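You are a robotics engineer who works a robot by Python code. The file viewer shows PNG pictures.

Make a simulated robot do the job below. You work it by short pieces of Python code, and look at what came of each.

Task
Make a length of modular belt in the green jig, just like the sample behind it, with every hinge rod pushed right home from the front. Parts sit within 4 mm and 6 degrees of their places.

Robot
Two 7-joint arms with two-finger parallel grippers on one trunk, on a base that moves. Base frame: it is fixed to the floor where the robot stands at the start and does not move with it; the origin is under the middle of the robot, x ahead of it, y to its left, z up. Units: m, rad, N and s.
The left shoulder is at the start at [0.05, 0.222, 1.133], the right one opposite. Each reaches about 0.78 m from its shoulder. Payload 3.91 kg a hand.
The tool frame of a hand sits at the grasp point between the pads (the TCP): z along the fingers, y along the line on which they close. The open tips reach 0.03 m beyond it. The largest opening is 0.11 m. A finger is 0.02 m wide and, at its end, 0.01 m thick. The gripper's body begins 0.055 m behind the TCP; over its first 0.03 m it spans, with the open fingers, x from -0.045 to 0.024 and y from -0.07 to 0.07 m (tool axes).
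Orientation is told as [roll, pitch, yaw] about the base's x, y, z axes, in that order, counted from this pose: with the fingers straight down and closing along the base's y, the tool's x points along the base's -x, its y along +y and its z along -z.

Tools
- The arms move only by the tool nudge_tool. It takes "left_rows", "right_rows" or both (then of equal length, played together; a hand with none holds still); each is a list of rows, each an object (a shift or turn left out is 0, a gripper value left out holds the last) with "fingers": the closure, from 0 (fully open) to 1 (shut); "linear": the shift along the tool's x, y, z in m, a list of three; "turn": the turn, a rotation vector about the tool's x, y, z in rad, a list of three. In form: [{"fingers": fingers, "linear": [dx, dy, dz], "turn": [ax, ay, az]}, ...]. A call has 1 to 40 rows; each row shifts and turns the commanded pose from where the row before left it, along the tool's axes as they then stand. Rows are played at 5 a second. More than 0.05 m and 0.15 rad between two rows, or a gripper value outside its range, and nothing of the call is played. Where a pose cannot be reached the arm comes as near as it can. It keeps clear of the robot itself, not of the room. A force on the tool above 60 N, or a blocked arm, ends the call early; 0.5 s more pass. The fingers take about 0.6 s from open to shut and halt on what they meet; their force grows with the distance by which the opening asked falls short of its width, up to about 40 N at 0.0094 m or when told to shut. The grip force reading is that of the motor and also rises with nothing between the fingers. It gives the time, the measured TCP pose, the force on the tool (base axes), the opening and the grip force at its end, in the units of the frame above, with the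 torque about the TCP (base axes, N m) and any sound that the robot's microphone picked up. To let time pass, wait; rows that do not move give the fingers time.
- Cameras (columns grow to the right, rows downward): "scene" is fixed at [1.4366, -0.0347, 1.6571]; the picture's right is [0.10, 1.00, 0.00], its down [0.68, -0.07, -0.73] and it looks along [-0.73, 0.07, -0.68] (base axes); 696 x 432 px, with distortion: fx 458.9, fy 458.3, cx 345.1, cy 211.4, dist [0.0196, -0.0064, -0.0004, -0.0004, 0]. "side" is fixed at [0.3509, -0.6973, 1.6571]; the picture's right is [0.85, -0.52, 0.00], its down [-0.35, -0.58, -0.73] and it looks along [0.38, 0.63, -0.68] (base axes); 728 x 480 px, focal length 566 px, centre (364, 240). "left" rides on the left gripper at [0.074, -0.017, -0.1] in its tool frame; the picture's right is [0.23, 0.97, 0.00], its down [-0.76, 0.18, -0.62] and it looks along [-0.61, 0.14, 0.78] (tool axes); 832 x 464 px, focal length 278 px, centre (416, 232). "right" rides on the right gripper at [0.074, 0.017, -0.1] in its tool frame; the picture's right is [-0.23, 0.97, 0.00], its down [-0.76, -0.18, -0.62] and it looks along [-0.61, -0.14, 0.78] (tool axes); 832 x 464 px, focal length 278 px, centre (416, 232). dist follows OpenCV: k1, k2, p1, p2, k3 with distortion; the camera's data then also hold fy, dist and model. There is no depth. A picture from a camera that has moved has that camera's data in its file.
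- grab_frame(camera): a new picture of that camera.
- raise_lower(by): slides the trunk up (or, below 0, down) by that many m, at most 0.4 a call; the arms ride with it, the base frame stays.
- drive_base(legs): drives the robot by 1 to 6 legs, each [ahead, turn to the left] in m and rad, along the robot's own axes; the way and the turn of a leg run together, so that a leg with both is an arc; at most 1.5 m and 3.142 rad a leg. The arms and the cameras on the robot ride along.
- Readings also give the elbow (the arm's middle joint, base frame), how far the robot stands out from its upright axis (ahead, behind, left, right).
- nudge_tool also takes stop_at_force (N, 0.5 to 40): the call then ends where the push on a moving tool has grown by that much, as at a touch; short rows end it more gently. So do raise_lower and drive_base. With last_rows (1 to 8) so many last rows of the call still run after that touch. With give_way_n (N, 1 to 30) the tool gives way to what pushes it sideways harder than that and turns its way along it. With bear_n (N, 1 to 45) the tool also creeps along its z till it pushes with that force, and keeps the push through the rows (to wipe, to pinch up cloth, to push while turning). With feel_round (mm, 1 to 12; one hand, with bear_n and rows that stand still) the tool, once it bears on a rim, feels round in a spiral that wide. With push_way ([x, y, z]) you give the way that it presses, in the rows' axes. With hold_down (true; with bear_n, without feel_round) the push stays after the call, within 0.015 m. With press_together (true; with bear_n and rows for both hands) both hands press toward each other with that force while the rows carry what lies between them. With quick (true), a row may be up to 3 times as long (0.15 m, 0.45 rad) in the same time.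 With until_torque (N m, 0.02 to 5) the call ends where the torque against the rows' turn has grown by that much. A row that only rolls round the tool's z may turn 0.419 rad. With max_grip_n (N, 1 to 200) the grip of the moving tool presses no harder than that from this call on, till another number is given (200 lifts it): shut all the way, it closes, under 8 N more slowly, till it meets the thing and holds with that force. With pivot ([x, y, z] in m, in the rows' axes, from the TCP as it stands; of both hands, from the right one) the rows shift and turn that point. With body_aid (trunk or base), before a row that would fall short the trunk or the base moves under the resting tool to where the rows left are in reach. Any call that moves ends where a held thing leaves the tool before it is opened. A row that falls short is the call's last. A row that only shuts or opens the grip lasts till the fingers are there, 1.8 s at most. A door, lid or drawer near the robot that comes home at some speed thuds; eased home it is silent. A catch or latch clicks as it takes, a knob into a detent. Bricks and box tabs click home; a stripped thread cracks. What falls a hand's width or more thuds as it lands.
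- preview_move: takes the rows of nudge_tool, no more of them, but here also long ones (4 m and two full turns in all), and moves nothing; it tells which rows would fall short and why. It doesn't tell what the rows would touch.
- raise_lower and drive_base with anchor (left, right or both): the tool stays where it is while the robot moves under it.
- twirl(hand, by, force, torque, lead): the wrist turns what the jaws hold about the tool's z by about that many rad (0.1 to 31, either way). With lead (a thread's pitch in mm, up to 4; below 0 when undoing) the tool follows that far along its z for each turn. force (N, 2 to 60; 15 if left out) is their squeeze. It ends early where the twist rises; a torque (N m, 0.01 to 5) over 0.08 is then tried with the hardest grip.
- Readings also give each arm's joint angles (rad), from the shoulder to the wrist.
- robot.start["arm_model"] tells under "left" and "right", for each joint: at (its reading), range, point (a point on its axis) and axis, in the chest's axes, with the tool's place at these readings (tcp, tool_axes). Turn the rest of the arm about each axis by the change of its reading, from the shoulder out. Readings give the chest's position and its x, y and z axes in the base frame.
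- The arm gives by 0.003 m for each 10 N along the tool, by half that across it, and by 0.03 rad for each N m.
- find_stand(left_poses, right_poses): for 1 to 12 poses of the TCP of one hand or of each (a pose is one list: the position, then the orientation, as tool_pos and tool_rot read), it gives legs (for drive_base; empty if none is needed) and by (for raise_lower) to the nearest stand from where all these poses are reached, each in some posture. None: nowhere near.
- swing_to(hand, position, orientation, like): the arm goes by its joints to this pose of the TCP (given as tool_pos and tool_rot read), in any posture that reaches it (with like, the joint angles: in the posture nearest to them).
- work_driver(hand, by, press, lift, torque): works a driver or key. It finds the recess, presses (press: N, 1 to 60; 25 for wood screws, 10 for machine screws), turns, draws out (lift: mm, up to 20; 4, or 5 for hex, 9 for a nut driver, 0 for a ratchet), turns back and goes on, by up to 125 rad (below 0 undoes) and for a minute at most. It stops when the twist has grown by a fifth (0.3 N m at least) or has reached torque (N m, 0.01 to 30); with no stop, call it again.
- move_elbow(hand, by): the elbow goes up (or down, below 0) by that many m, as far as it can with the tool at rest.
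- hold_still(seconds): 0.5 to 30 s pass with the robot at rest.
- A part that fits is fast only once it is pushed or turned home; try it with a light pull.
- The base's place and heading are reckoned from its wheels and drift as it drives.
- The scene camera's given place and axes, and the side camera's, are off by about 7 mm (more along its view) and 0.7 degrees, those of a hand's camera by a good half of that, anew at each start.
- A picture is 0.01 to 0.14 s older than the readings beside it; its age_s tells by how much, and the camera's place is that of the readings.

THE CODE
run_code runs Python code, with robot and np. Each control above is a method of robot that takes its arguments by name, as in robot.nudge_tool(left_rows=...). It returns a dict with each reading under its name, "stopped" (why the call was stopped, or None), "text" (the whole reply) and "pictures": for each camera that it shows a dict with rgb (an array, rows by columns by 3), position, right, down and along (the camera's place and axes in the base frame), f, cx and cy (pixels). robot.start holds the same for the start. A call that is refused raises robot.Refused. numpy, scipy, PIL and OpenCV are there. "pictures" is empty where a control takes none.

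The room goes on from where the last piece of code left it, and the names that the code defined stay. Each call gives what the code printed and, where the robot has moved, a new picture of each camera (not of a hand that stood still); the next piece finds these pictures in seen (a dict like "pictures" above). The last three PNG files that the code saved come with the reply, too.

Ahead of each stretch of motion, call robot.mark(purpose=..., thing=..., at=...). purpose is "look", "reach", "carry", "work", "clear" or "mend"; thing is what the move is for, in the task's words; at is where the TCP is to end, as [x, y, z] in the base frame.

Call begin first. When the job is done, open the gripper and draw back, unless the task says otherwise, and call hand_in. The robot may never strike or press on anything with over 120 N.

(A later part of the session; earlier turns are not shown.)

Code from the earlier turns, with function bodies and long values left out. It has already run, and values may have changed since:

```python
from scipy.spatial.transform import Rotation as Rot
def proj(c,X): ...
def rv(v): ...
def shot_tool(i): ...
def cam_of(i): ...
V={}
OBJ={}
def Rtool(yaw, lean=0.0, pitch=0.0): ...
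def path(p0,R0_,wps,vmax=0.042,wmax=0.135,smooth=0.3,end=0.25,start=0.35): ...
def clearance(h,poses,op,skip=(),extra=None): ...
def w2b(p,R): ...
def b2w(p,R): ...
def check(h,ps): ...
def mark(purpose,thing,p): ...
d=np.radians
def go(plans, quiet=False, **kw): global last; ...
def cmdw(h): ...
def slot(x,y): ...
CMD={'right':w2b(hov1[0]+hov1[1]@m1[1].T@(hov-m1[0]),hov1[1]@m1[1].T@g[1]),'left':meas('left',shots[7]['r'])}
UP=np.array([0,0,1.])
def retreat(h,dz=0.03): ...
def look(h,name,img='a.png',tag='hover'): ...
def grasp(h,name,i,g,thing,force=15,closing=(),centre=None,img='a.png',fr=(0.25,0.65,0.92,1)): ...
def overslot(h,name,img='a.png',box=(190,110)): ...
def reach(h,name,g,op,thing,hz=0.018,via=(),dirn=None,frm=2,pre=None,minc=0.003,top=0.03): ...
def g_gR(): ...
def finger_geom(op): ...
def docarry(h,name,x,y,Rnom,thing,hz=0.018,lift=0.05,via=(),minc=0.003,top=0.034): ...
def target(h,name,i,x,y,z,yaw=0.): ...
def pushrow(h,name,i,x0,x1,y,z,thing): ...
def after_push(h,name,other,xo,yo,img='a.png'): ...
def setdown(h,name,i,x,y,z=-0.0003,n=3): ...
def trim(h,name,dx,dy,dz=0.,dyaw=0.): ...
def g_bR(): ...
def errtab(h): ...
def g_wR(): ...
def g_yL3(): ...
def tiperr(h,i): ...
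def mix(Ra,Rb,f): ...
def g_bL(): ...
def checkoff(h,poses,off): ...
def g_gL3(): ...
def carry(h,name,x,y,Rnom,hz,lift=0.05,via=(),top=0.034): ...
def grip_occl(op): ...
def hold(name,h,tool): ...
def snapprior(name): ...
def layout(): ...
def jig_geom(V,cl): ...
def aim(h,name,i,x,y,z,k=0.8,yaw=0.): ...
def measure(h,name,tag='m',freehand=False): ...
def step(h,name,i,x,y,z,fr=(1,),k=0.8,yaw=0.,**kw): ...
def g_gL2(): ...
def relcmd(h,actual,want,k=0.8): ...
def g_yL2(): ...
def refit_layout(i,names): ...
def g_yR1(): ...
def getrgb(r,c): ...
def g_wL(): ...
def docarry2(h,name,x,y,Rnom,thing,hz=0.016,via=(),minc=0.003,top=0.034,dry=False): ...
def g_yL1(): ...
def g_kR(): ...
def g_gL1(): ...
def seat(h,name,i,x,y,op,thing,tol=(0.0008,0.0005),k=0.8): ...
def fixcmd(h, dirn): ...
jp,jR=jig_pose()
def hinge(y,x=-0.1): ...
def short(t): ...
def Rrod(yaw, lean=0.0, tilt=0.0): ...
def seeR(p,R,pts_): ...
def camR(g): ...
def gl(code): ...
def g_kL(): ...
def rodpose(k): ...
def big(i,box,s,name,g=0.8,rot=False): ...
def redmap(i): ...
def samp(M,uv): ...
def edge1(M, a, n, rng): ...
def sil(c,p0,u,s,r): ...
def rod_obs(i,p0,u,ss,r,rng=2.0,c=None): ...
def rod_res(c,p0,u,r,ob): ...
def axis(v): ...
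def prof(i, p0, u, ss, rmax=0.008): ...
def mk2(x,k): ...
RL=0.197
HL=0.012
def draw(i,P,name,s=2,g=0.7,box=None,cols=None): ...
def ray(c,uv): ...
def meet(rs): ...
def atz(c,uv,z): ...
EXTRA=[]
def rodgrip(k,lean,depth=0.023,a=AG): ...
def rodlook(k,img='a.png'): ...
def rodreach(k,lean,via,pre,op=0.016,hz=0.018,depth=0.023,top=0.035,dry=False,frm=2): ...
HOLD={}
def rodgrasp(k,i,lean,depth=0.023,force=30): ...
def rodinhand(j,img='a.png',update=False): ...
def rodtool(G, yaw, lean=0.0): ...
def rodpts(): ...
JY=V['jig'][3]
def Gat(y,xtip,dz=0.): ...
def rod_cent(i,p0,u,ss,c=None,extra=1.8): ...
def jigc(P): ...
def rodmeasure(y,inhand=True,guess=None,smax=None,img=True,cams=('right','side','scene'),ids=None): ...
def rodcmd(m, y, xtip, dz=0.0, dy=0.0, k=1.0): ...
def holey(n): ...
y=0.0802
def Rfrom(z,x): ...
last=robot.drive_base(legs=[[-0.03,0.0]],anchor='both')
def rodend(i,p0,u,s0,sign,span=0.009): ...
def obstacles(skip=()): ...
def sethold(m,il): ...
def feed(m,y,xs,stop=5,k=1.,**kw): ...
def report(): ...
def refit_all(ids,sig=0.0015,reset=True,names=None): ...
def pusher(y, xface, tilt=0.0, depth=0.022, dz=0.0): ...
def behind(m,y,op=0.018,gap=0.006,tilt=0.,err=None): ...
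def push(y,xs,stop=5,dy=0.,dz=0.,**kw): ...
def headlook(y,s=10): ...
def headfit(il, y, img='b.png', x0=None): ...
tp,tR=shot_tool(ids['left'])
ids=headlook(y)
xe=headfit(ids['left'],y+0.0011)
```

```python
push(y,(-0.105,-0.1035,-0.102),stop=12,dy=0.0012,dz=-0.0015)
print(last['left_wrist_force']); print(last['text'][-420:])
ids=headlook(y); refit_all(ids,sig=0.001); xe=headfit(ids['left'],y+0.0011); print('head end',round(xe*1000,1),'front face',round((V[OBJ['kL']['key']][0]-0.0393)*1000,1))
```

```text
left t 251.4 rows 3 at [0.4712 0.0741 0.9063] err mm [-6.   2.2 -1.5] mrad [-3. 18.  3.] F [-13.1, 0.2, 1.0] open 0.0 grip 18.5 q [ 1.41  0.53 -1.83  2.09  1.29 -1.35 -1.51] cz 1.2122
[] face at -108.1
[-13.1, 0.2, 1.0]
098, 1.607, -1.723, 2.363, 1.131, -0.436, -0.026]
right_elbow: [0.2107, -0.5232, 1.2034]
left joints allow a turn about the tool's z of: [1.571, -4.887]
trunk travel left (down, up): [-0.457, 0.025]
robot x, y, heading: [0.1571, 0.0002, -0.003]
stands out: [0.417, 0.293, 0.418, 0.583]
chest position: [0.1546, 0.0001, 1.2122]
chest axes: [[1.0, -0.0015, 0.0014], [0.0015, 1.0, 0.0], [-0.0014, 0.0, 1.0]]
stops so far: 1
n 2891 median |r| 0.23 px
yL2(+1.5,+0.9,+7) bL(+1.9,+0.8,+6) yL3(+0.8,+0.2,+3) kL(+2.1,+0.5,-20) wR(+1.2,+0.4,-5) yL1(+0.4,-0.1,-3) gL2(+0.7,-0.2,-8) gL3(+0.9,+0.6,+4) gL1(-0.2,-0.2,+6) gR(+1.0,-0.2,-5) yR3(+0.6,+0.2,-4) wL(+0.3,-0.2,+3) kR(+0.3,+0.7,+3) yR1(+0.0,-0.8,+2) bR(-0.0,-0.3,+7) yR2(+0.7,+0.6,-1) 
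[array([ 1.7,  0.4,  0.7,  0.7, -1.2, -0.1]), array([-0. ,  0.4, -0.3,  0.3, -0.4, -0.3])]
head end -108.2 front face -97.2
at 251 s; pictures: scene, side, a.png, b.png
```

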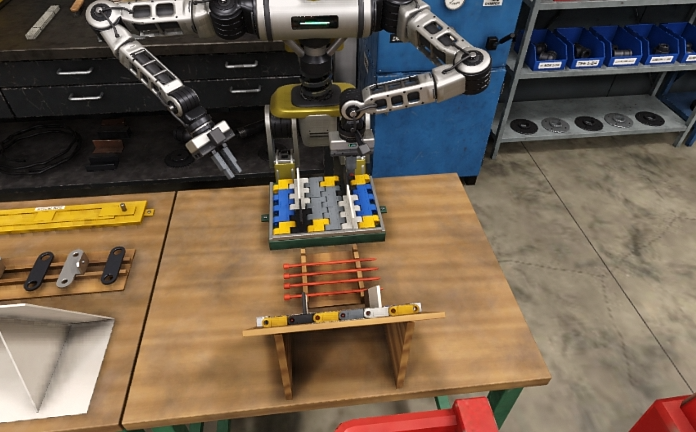

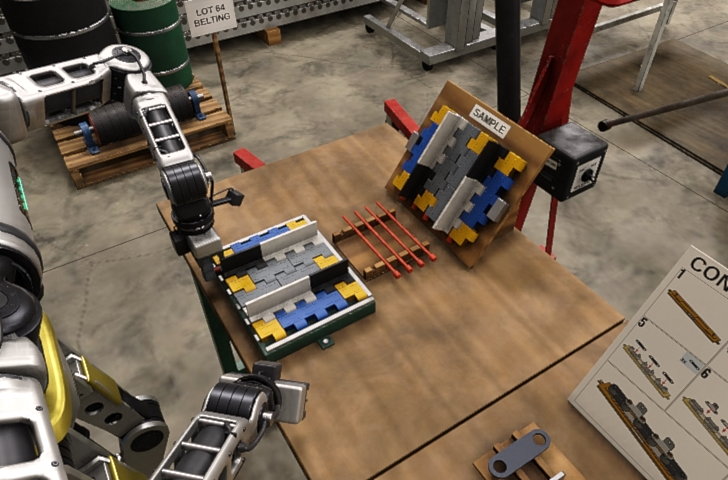

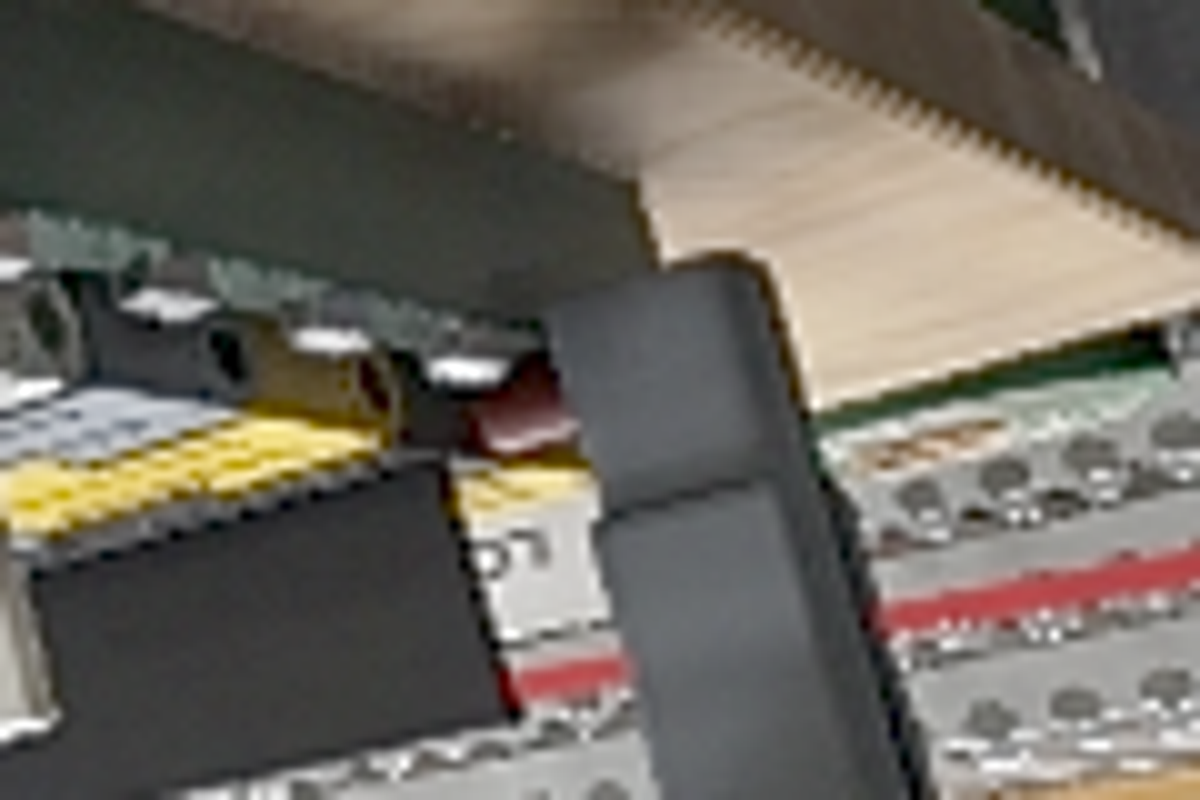

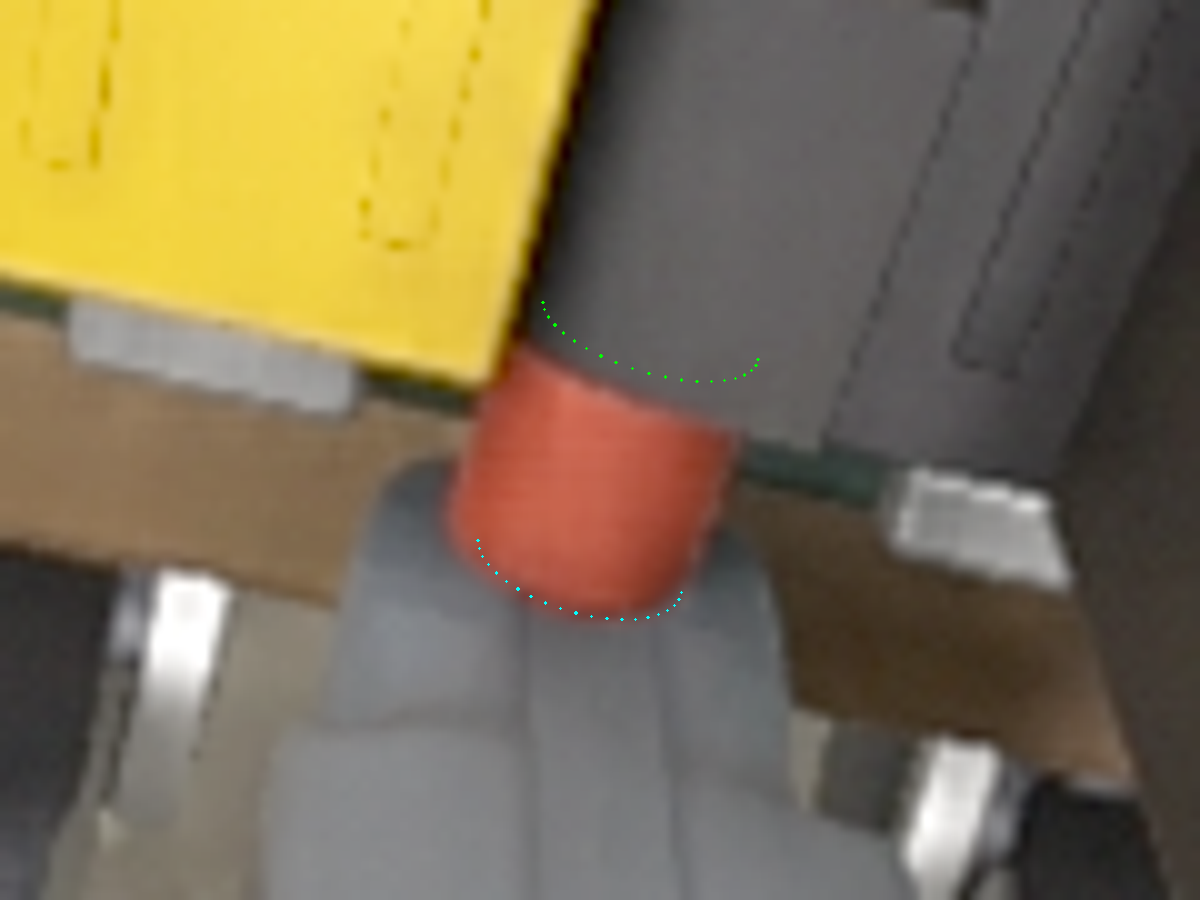

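```python
pc,Rc_=cmdw('left')
for k in range(1,5):
    res=[]
    for lean in (10,15,20,25,30,35,40):
        g=rodgrip(k,d(lean),0.024)
        t=check('left',path(pc,Rc_,[(pc+np.array([-0.015,0,0.07]),Rc_),(np.array([0.62,0.03,0.99]),Rtool(d(-120))),(g[0]-g[1][:,2]*0.05,g[1]),g]))
        c_=clearance('left',[g],0.015,skip=[f'r{q}' for q in range(k)])
        res.append((lean,'ok' if t.startswith('every') else t.split('(')[1][:28],[(round(x[1]*1000,1),x[2]) for x in c_]))
    print(k); [print('   ',r_) for r_ in res]
```

```text
1
    (10, 'ok', [(4.1, 'r1'), (24.3, 'kR')])
    (15, 'ok', [(3.9, 'r1'), (16.7, 'kR')])
    (20, 'ok', [(3.8, 'r1'), (11.0, 'kR')])
    (25, 'ok', [(3.6, 'r1'), (9.8, 'kR')])
    (30, 'ok', [(3.5, 'r1'), (2.6, 'wR')])
    (35, 'ok', [(3.5, 'r1'), (-1.8, 'wR')])
    (40, 'ok', [(3.4, 'r1'), (-1.8, 'wR')])
2
    (10, 'row 15: the arm is stretched', [(4.1, 'r2'), (45.9, 'kR')])
    (15, 'row 16: joint 4 at its end ', [(3.9, 'r2'), (38.2, 'kR')])
    (20, 'ok', [(3.8, 'r2'), (31.5, 'kR')])
    (25, 'ok', [(3.6, 'r2'), (24.3, 'wR')])
    (30, 'ok', [(3.5, 'r2'), (18.1, 'wR')])
    (35, 'ok', [(3.5, 'r2'), (13.6, 'wR')])
    (40, 'ok', [(3.4, 'r2'), (5.4, 'wR')])
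3
    (10, 'row 15: the arm is stretched', [(4.1, 'r3'), (45.1, 'sflight')])
    (15, 'row 16: the arm is stretched', [(3.9, 'r3'), (53.5, 'sflight')])
    (20, 'row 17: the arm is stretched', [(3.8, 'r3'), (54.3, 'wR')])
    (25, 'row 18: the arm is stretched', [(3.6, 'r3'), (45.3, 'wR')])
    (30, 'ok', [(3.5, 'r3'), (35.6, 'wR')])
    (35, 'ok', [(3.5, 'r3'), (25.6, 'wR')])
    (40, 'ok', [(3.4, 'r3'), (15.9, 'wR')])
4
    (10, 'row 14: the arm is stretched', [(4.1, 'r4'), (21.7, 'sflight')])
    (15, 'row 15: the arm is stretched', [(3.9, 'r4'), (30.0, 'sflight')])
    (20, 'row 15: the arm is stretched', [(3.8, 'r4'), (38.2, 'sflight')])
    (25, 'row 16: the arm is stretched', [(3.6, 'r4'), (46.1, 'sflight')])
    (30, 'row 17: the arm is stretched', [(3.5, 'r4'), (53.8, 'sflight')])
    (35, 'row 19: the arm is stretched', [(3.5, 'r4'), (47.2, 'wR')])
    (40, 'ok', [(3.4, 'r4'), (34.6, 'wR')])
at 251 s; pictures: scene, side
```

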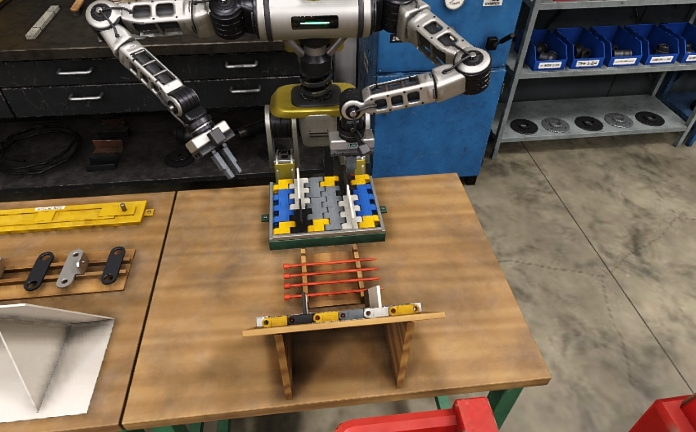

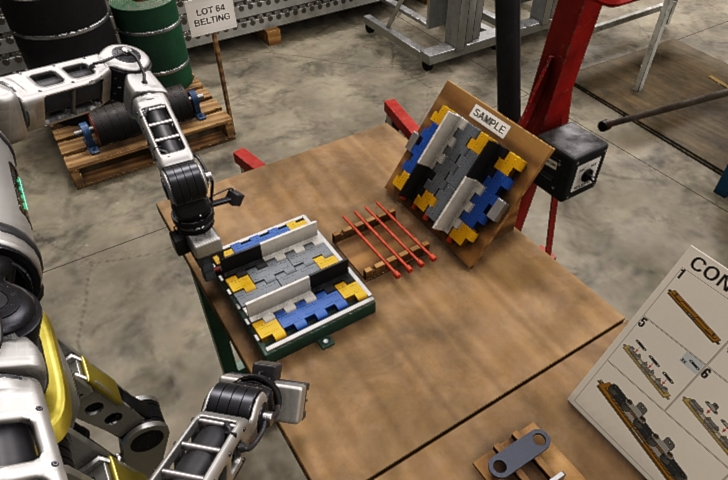

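```python
def offhead():
    pc,Rc_=cmdw('left'); ex=jR[:,0]; xf=jigc(pc)[0]+0.01; back=xf+0.120
    return [(pc-ex*back,Rc_),(pc-ex*(back+0.006)+UP*0.03,Rc_),(pc-ex*back+UP*0.068,mix(Rc_,Rtool(d(-90)),0.12))]
def torack(k,lean):
    g=rodgrip(k,lean); pc,_=cmdw('left')
    return [(np.array([0.56,pc[1]*0.6,0.99]),Rtool(d(-145))),(np.array([g[0][0]-0.055,0.0,0.98]),mix(Rtool(d(-145)),g[1],0.88))]
LEAN={1:d(12),2:d(22),3:d(31),4:d(40)}
k=1
i,new=rodreach(k,LEAN[k],torack(k,LEAN[k]),offhead(),op=0.016,frm=3)
```

```text
18 [('fingers', 0.0079, 'r1', 14), ('body', 0.0351, 'kR', 14)] [('fingers', 0.0046, 'r1', 0), ('body', 0.0205, 'kR', 0)] every row is in reach
left t 255.4 rows 18 at [ 0.7663 -0.007   0.9099] err mm [ 1.6  3.9 -2. ] mrad [-3.  3.  8.] F [-0.4, -0.1, 0.1] open 0.0162 grip 0.0 q [ 1.33 -0.04 -1.56  0.62  1.42 -1.12 -0.89] cz 1.2169
shot 173 corr [-1.1 -0.   0.   0.   0.4 -0.2] n 461
 rod 1 n 37 dx mm 0.19 dyaw 1.0
 rod 2 n 30 dx mm 0.07 dyaw 0.1
 rod 3 n 45 dx mm 0.1 dyaw 1.4
 rod 4 n 49 dx mm -0.1 dyaw 2.3
at 255 s; pictures: scene, left, side, a.png
```

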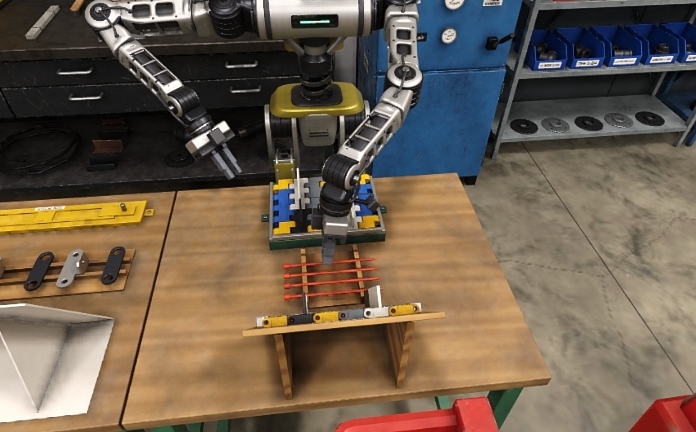

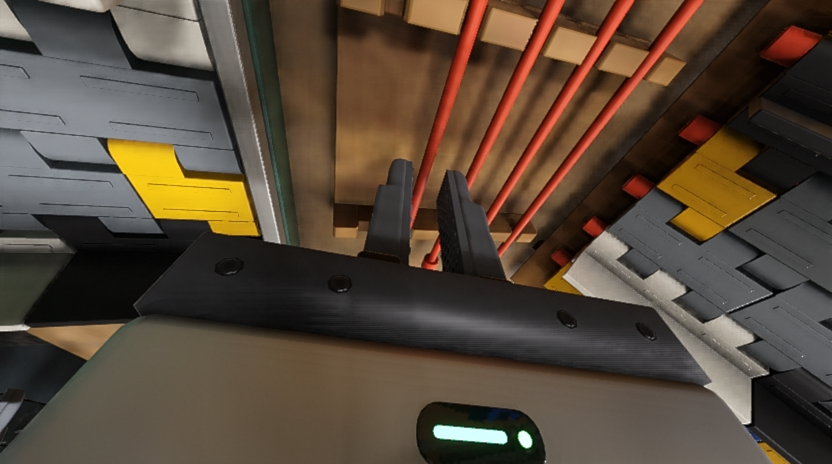

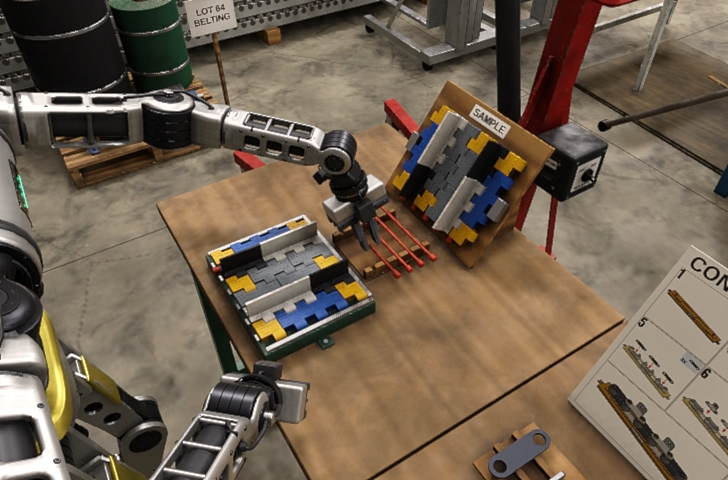

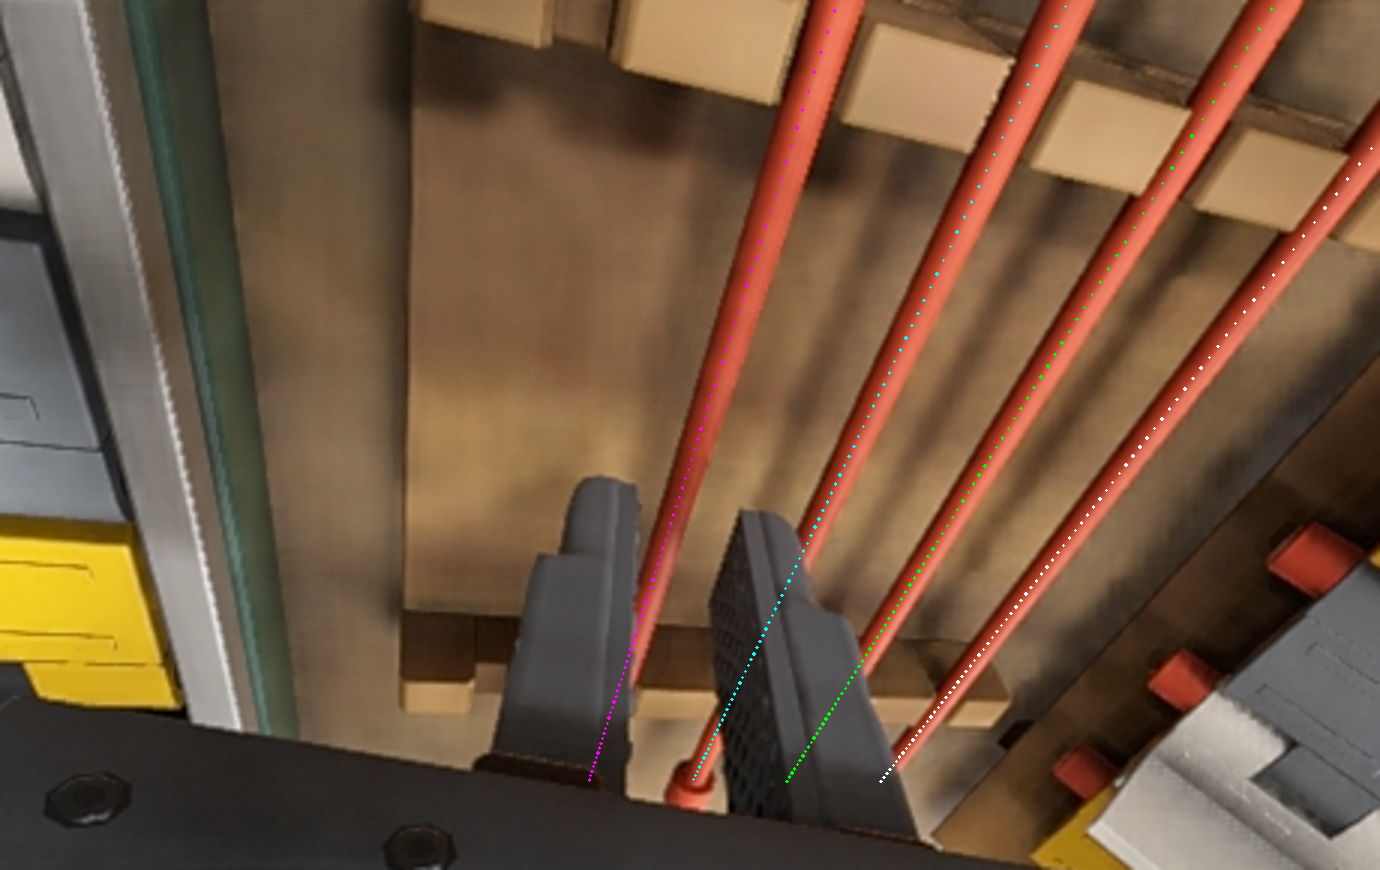

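```python
act=shot_tool(i); pc,Rc_=cmdw('left'); print(np.round((act[0]-pc)*1000,1),np.round(Rot.from_matrix(act[1]@Rc_.T).as_rotvec()*1000,1))
CMD['left']=b2w(*(act[0]-np.array([-0.0006,0.0003,-0.0008]),rv([-0.001,0.001,0.007])@Rc_)) if False else w2b(act[0]-np.array([-0.0006,0.0003,-0.0008]),rv([-0.001,0.001,0.007])@Rc_)
pc,Rc_=cmdw('left'); print(np.round((act[0]-pc)*1000,1),np.round(Rot.from_matrix(act[1]@Rc_.T).as_rotvec()*1000,1))
j=rodgrasp(k,i,LEAN[k])
assert 0.003<last['left_opening']<0.006
def rodcarry(y,dry=False,xtip=-0.1055,dzfix=0.001):
    pc,Rc_=cmdw('left'); G0=pc+Rc_@(HOLD['p']+HOLD['u']*HOLD['s']); lean0=-LEAN.get(HOLD['k'],0.); yw=hinge(y)[1]
    T=lambda xt,dz:rodtool(Gat(y,xt,dz+dzfix),JY)
    w=[(pc+UP*0.012,Rc_),(pc+UP*0.05+np.array([-0.008,0,0]),Rc_),rodtool([G0[0]-0.05,-0.01,0.962],d(84),lean0*0.8),rodtool([0.60,yw*0.6,0.967],d(42),lean0*0.3),rodtool([0.47,yw,0.958],d(6)),T(-0.085,0.05),T(-0.106,0.022),T(-0.108,0.008)]
    ps=path(pc,Rc_,w,smooth=0.22,end=0.35,start=0.25)+[list(T(xt,dz))+[None] for xt,dz in ((-0.108,0.002),(-0.107,0.),(xtip,0.))]
    c_=clearance('left',ps[2:],0.004,extra=rodpts()); t=check('left',ps+[list(T(0.,0.))+[None]]); print(len(ps),c_,t)
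    assert t.startswith('every') and min(x_[1] for x_ in c_)>0.004
    if dry: return ps
    mark('carry','hinge rod',ps[-1][0]); go({'left':ps})
    return rodmeasure(y)
print([round(holey(n)*1000,2) for n in range(5)])
y=0.0403
EXTRA.append(('head0',jp,jR,(-0.110,0.076,0.0017),(-0.097,0.087,0.0117)))
m=rodcarry(y)
```

```text
[ 1.4  4.3 -2.7] [-3.8  3.5  6.2]
[-0.6  0.3 -0.8] [-2.8  2.5 -0.8]
go 15.8 side [-0.8 -4.7  0.7]
left t 257.3 rows 5 at [ 0.7682 -0.015   0.8948] err mm [-0.9 -0.7 -0.6] mrad [-5.  7. -4.] F [-0.8, -1.2, -0.2] open 0.0044 grip 39.8 q [ 1.31 -0.13 -1.54  0.47  1.42 -1.1  -0.97] cz 1.2169
actual-want (tool axes) [-1.5 -0.2  0.5] [ 6. -4.  2.]
rod crosses the fingers at [ 0.    0.38 22.73] s 75.4 dir [ 0.9841 -0.0029 -0.1774]
in hand: side -0.12 mm, yaw -1.5 mrad, at tip -0.31 n 29 width -0.24
[np.float64(81.38), np.float64(39.99), np.float64(-0.44), np.float64(-40.38), np.float64(-80.82)]
22 [('fingers', 0.0238, 'kL', 11), ('body', 0.0418, 'kL', 19), ('held', 0.0062, 'yL1', 19)] every row is in reach
left t 262.1 rows 22 at [0.3668 0.0318 0.9112] err mm [-0.2  0.4  2.3] mrad [-1.  3. -2.] F [-0.6, -0.6, 0.1] open 0.0044 grip 39.7 q [ 1.28  0.36 -1.81  2.21  1.32 -1.41 -1.24] cz 1.2185
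left corr [0. 0. 0. 0. 0. 0.] n 0 | right corr [ 0.5 -0.1 -0.5 -0.2 -0.2  0. ] n 426 | 
by the left hand: tip [-105.67    0.66    1.92] dir [-1.8 -2.3]
by all: tip [-105.67   -0.51   -0.94] dir [-0.6 -3.7] grip [-227.26   -0.44   -0.49] {'right': (42, 3.05, 0.03), 'side': (49, 1.62, 0.0), 'scene': (31, 0.59, 0.04)}
at 262 s; pictures: scene, left, side, a.png, b.png
```

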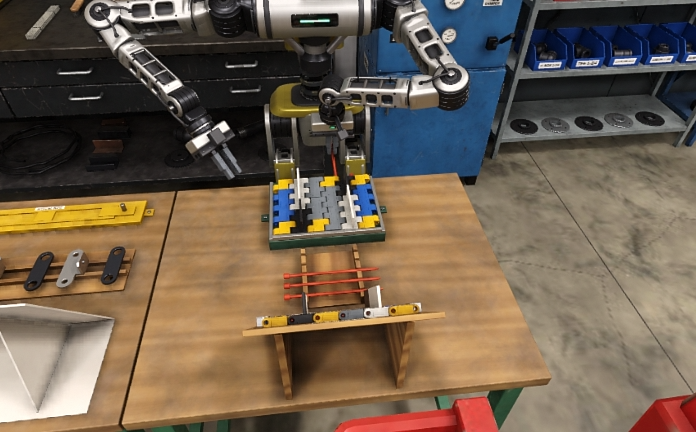

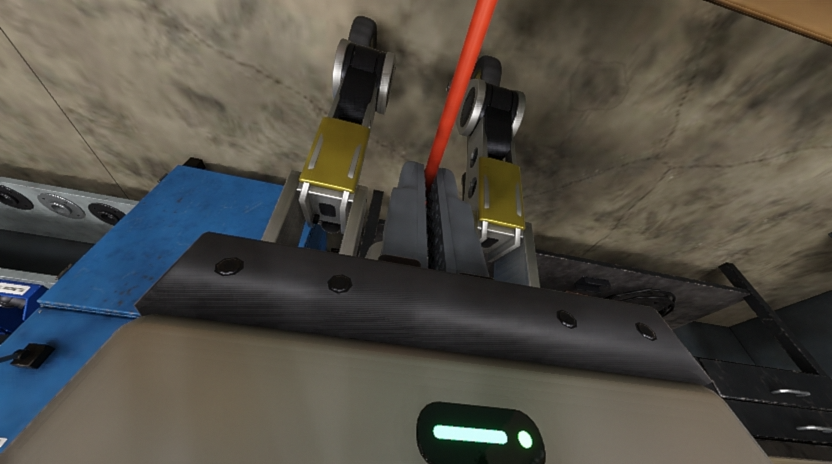

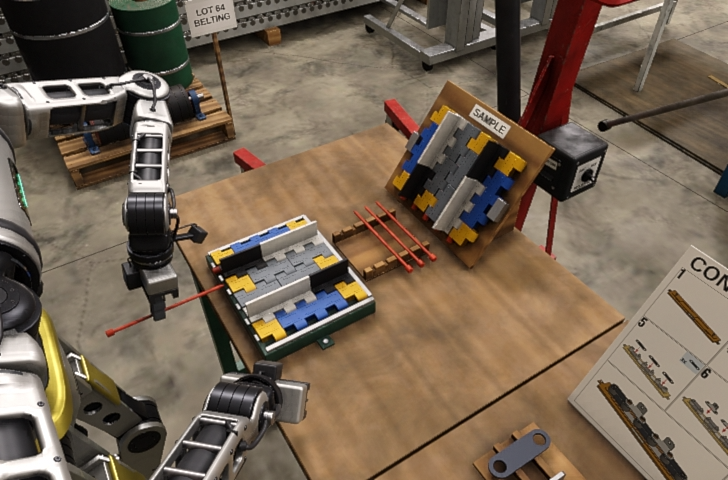

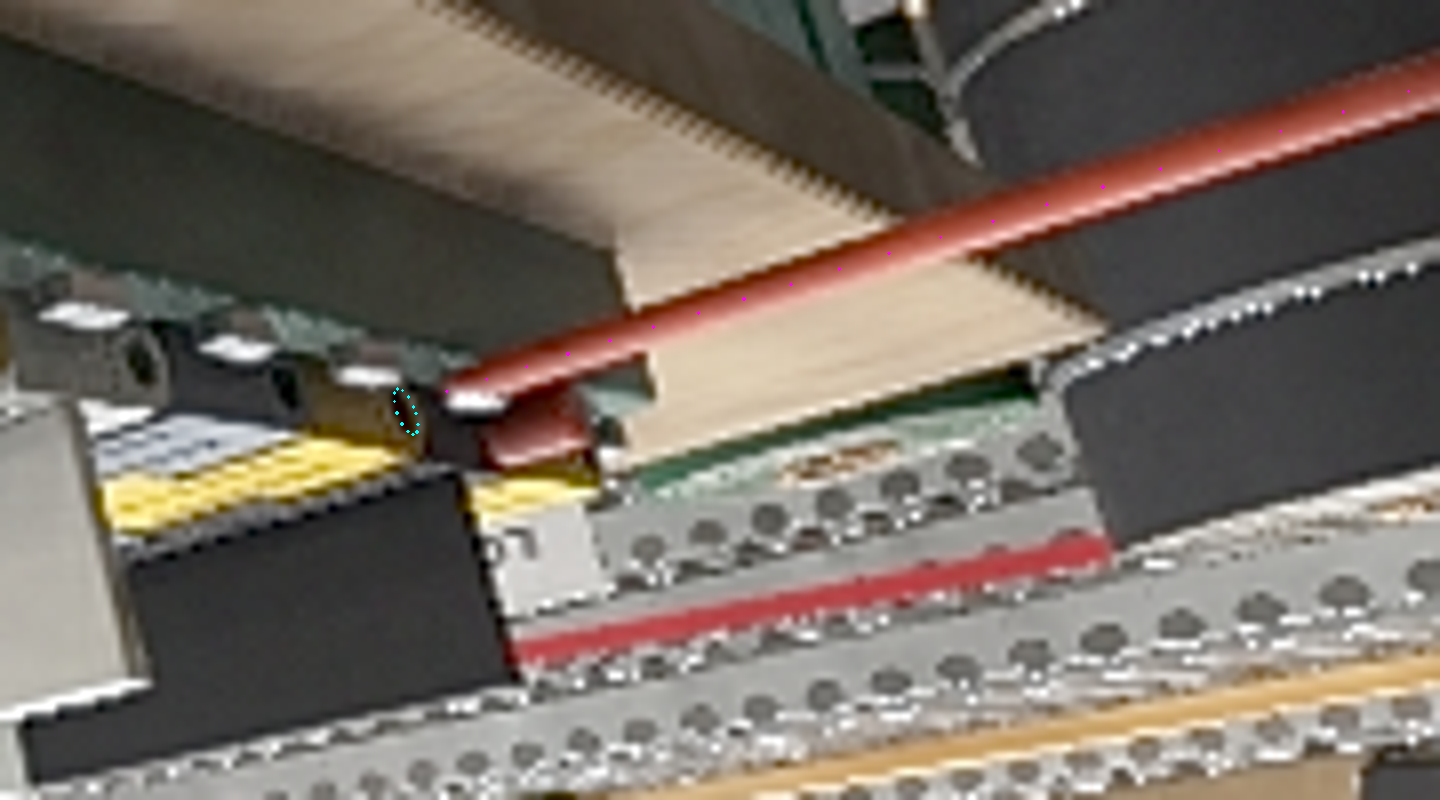

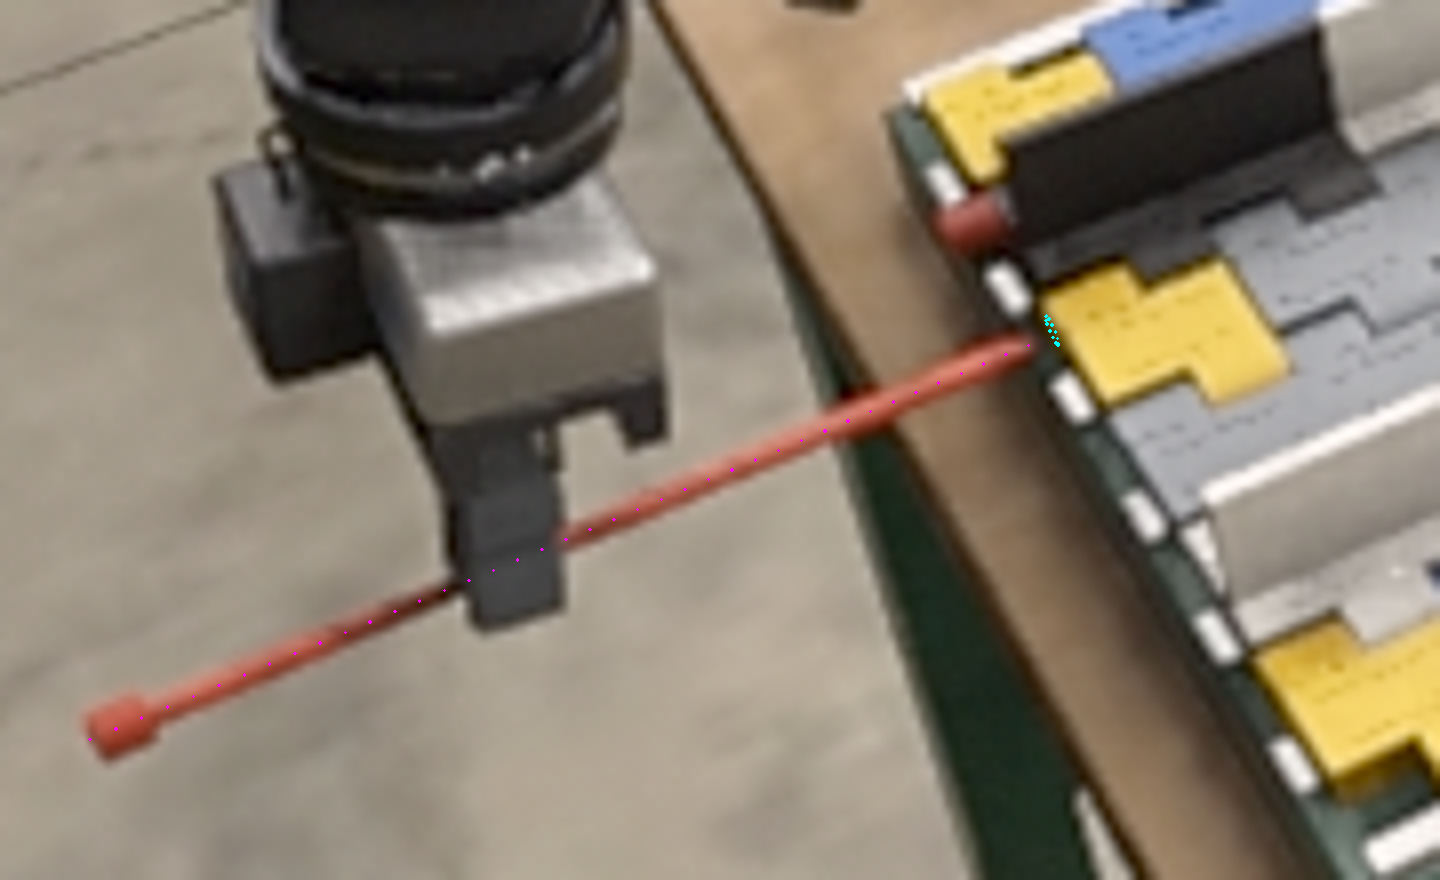

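```python
y=0.0402
def stroke1(m,y):
    xt=-0.1200+(RL-HOLD['s'])
    feed(m,y,(-0.1035,-0.098,-0.085,-0.06,-0.035,xt-0.012,xt-0.003,xt))
    return rodmeasure(y,smax=RL-0.11)
m=stroke1(m,y)
```

```text
left t 266.9 rows 8 at [0.4754 0.0332 0.9095] err mm [ 1.3 -0.4  0.1] mrad [-1.  8. -2.] F [-0.3, -0.6, 0.8] open 0.0044 grip 39.9 q [ 1.33  0.39 -1.73  1.89  1.46 -1.42 -1.61] cz 1.2185
[] [-0.01, 0.0, 0.02]
left corr [-0.7 -0.1  1.2  0.2  0.   0.2] n 1105 | right corr [ 0.1 -0.1  0.  -0.2 -0.2  0.1] n 380 | 
by the left hand: tip [2.32 0.14 1.18] dir [-0.4 -4.2]
by all: tip [ 2.32  0.22 -0.22] dir [-0.7 -3.1] grip [-119.26    0.3     0.15] {'right': (19, 1.5, 0.0), 'side': (14, 0.55, -0.02)}
at 267 s; pictures: scene, left, side, a.png, b.png
```

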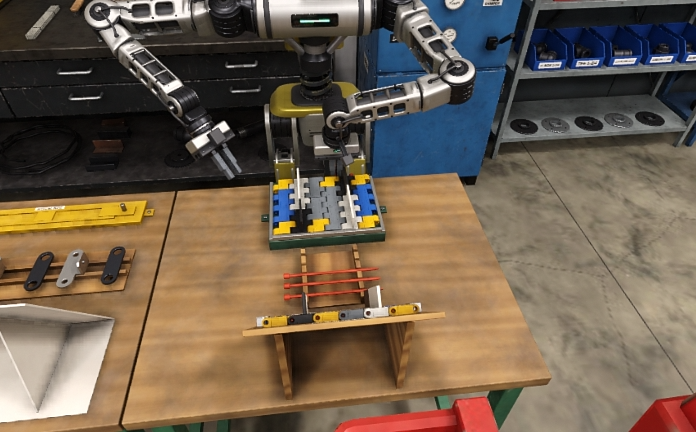

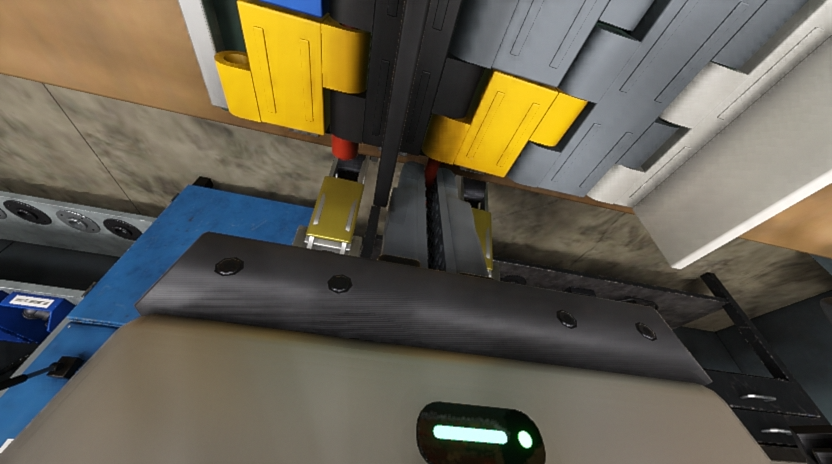

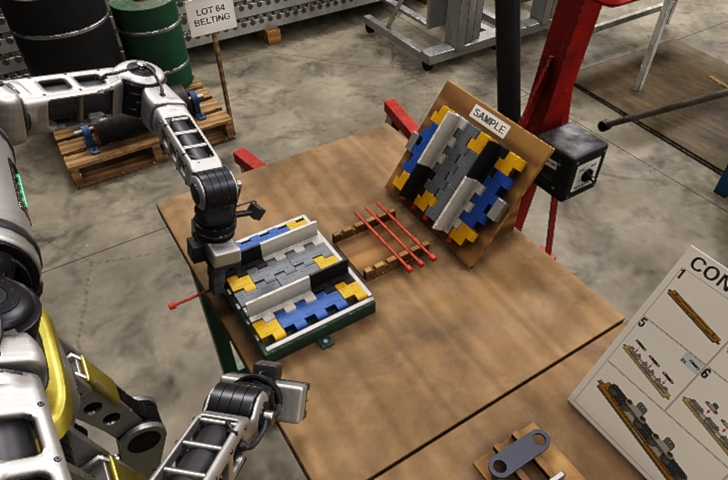

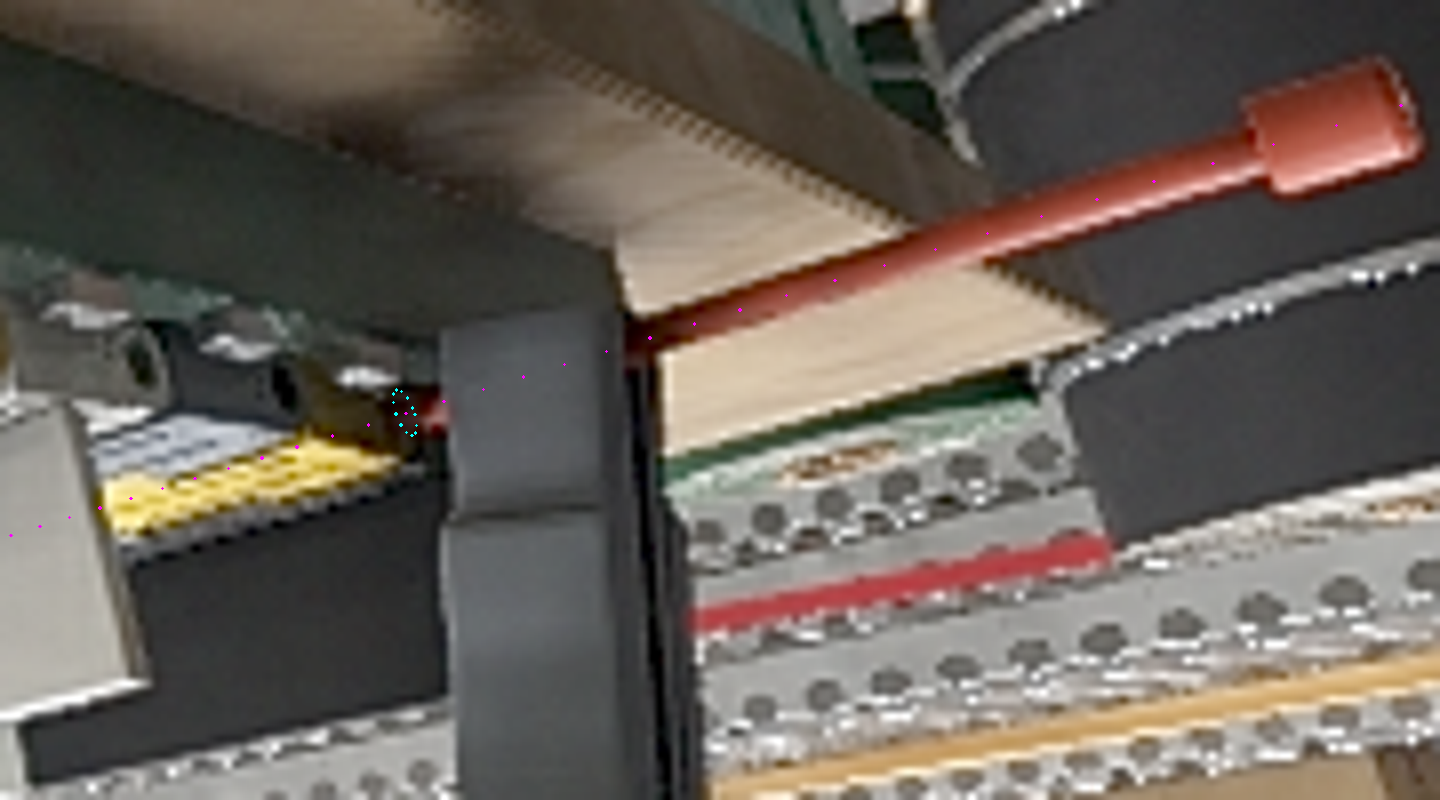

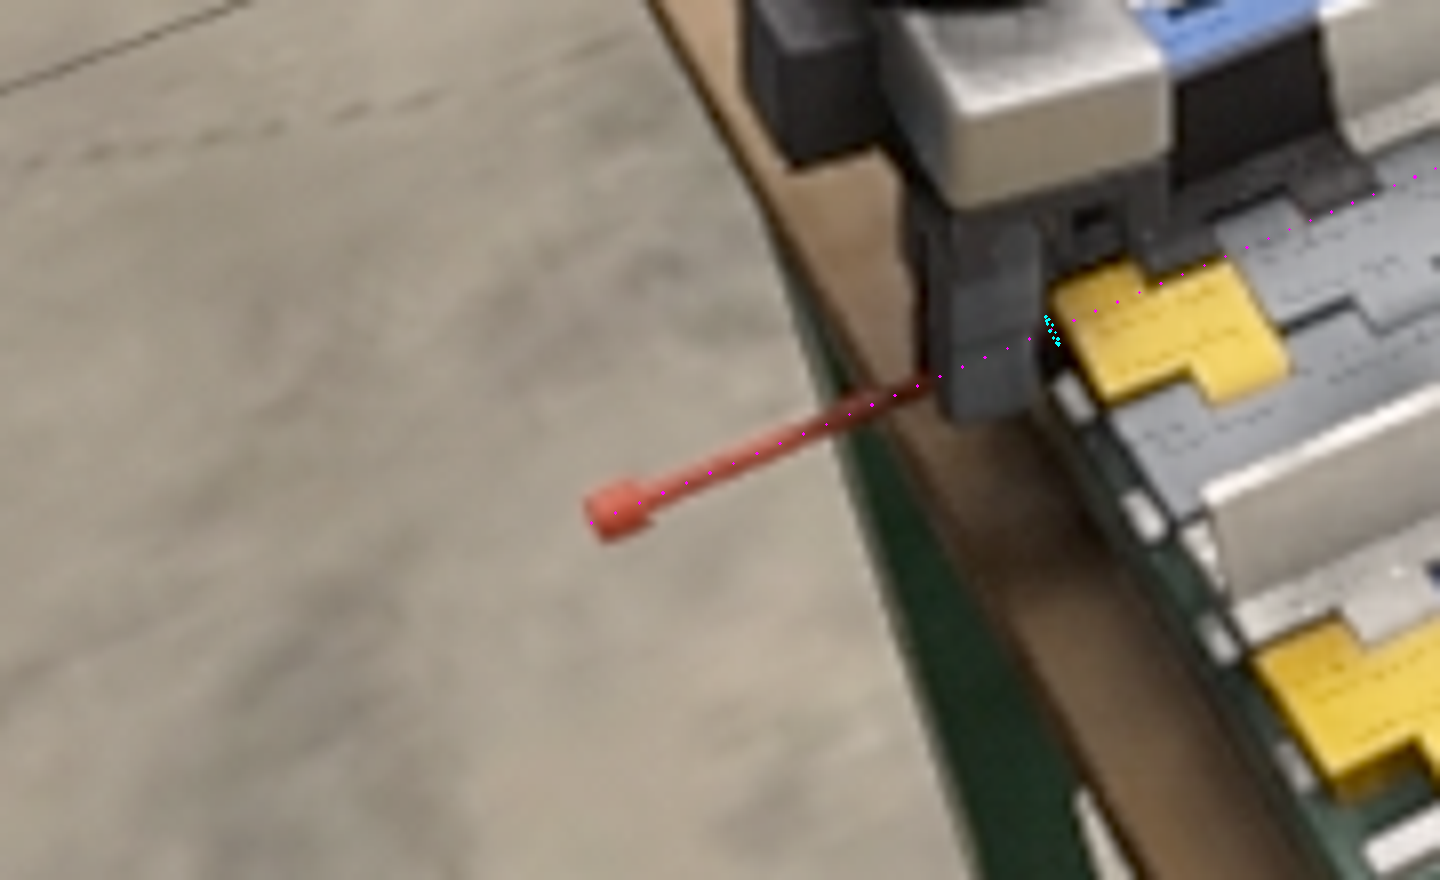

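```python
import inspect
xh=behind(m,y)
push(y,(-0.205,-0.19,-0.16,-0.13,-0.117,-0.113,-0.1105,-0.1085,-0.1065,-0.1045),stop=12,dz=-0.0015)
print(last['text'][:900])
```

```text
head end at -206.7 err [ 0.  -0.2  0.2]
7 every row is in reach
left t 269.8 rows 7 at [0.3661 0.0314 0.9065] err mm [-1.3 -0.1 -0.8] mrad [-7.  2. -1.] F [-0.1, -0.3, 0.1] open 0.0001 grip 19.3 q [ 1.31  0.31 -1.87  2.3   1.13 -1.46 -1.07] cz 1.216
left t 274.9 rows 10 at [0.4718 0.0338 0.9046] err mm [-3.7  0.4 -1.2] mrad [-4. 10. -1.] F [-7.8, 0.2, 0.0] open 0.0001 grip 18.9 q [ 1.37  0.39 -1.8   2.01  1.28 -1.38 -1.46] cz 1.2162
[] face at -108.2
time_s: 274.9
left_tool_pos: [0.472, 0.0331, 0.9046]
left_tool_rot: [0.004, -0.01, -3.124]
left_wrist_force: [-7.8, 0.2, 0.0]
left_ft_torque: [-0.02, 0.12, 0.05]
left_opening: 0.0001
left_grasp_force: 18.9
left_joint angles: [1.372, 0.391, -1.796, 2.011, 1.281, -1.377, -1.457]
left_elbow: [0.4794, 0.3145, 1.1569]
right_tool_pos: [0.4708, -0.2444, 0.9295]
right_tool_rot: [0.004, -0.699, 0.869]
right_wrist_force: [-0.2, 0.3, -0.9]
right_ft_torque: [0.0, -0.04, -0.01]
right_opening: 0.0161
right_grasp_force: 0.0
right_joint angles: [1.094, 1.6, -1.73, 2.358, 1.115, -0.428, -0.019]
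right_elbow: [0.212, -0.5188, 1.2067]
left joints allow a turn about the tool's z of: [1.571, -4.712]
trunk travel left (down, up): [-0.457, 0.025]
robot x, y, heading: [0.1571, 0.0002, -0.003]
stands out: [0.417, 0.293, 0.377, 0.583]
chest position: [0.1555, -0.0012, 1.2162]
chest axes: [[1.0, -0.0014, 0.0007], [
at 275 s; pictures: scene, left, side
```

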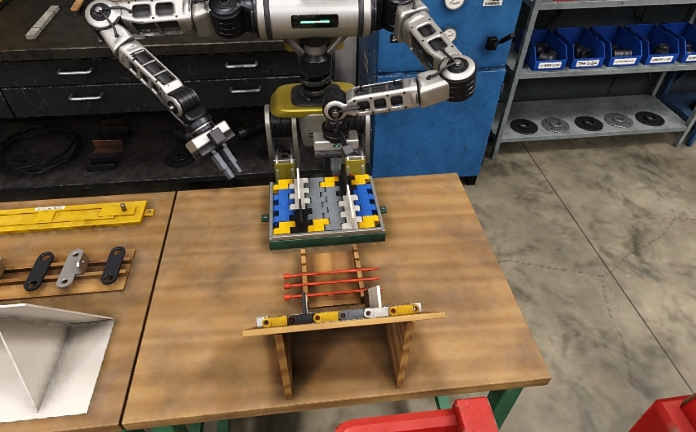

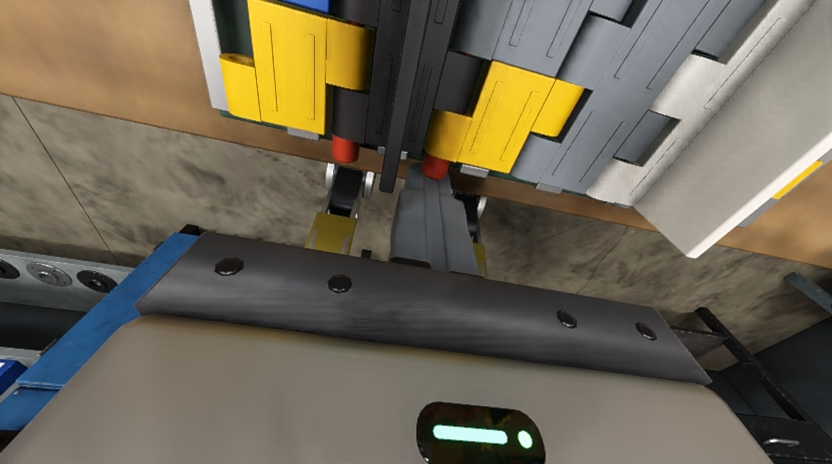

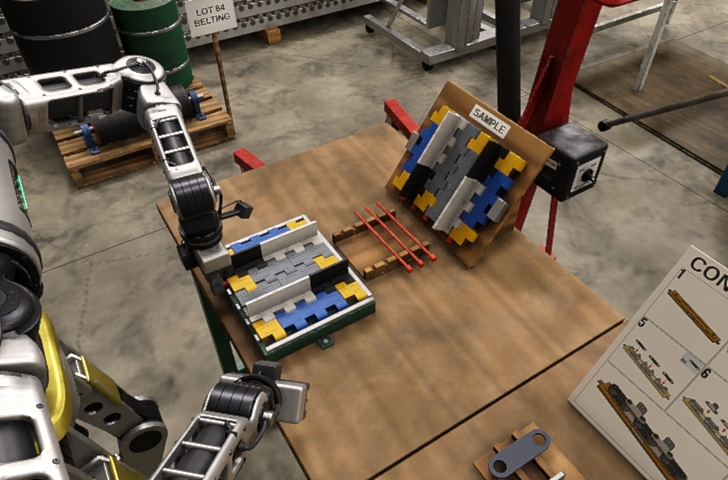

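```python
ids=headlook(y); refit_all(ids,sig=0.001); print(headfit(ids['left'],y)); print([holey(n) for n in range(5)])
```

```text
n 3030 median |r| 0.29 px
yL2(+1.6,+0.8,+3) bL(+2.0,+0.8,+3) yL3(+0.9,+0.1,+3) kL(+2.0,+0.3,+1) wR(+1.2,+0.4,-4) yL1(+0.5,-0.2,-7) gL2(+1.8,+0.0,-11) gL3(+0.8,+0.7,+5) gL1(-0.1,-0.5,-9) gR(+1.2,-0.2,-5) yR3(+0.5,+0.2,-4) wL(+0.4,-0.5,+0) kR(+0.3,+0.7,+4) yR1(-0.0,-1.1,+0) bR(-0.0,-0.3,+7) yR2(+0.7,+0.6,-2) 
[array([-0.9, -0.2,  0.7, -0.1, -0.4,  1.1]), array([ 0.9, -0.1, -0.5,  0.5, -0.2,  0.8])]
-0.1076999999999995
[np.float64(0.080216732510413), np.float64(0.039972063217394854), np.float64(-0.00010158934882374015), np.float64(-0.0405332066120731), np.float64(-0.08109762154833412)]
at 275 s; pictures: a.png, b.png
```

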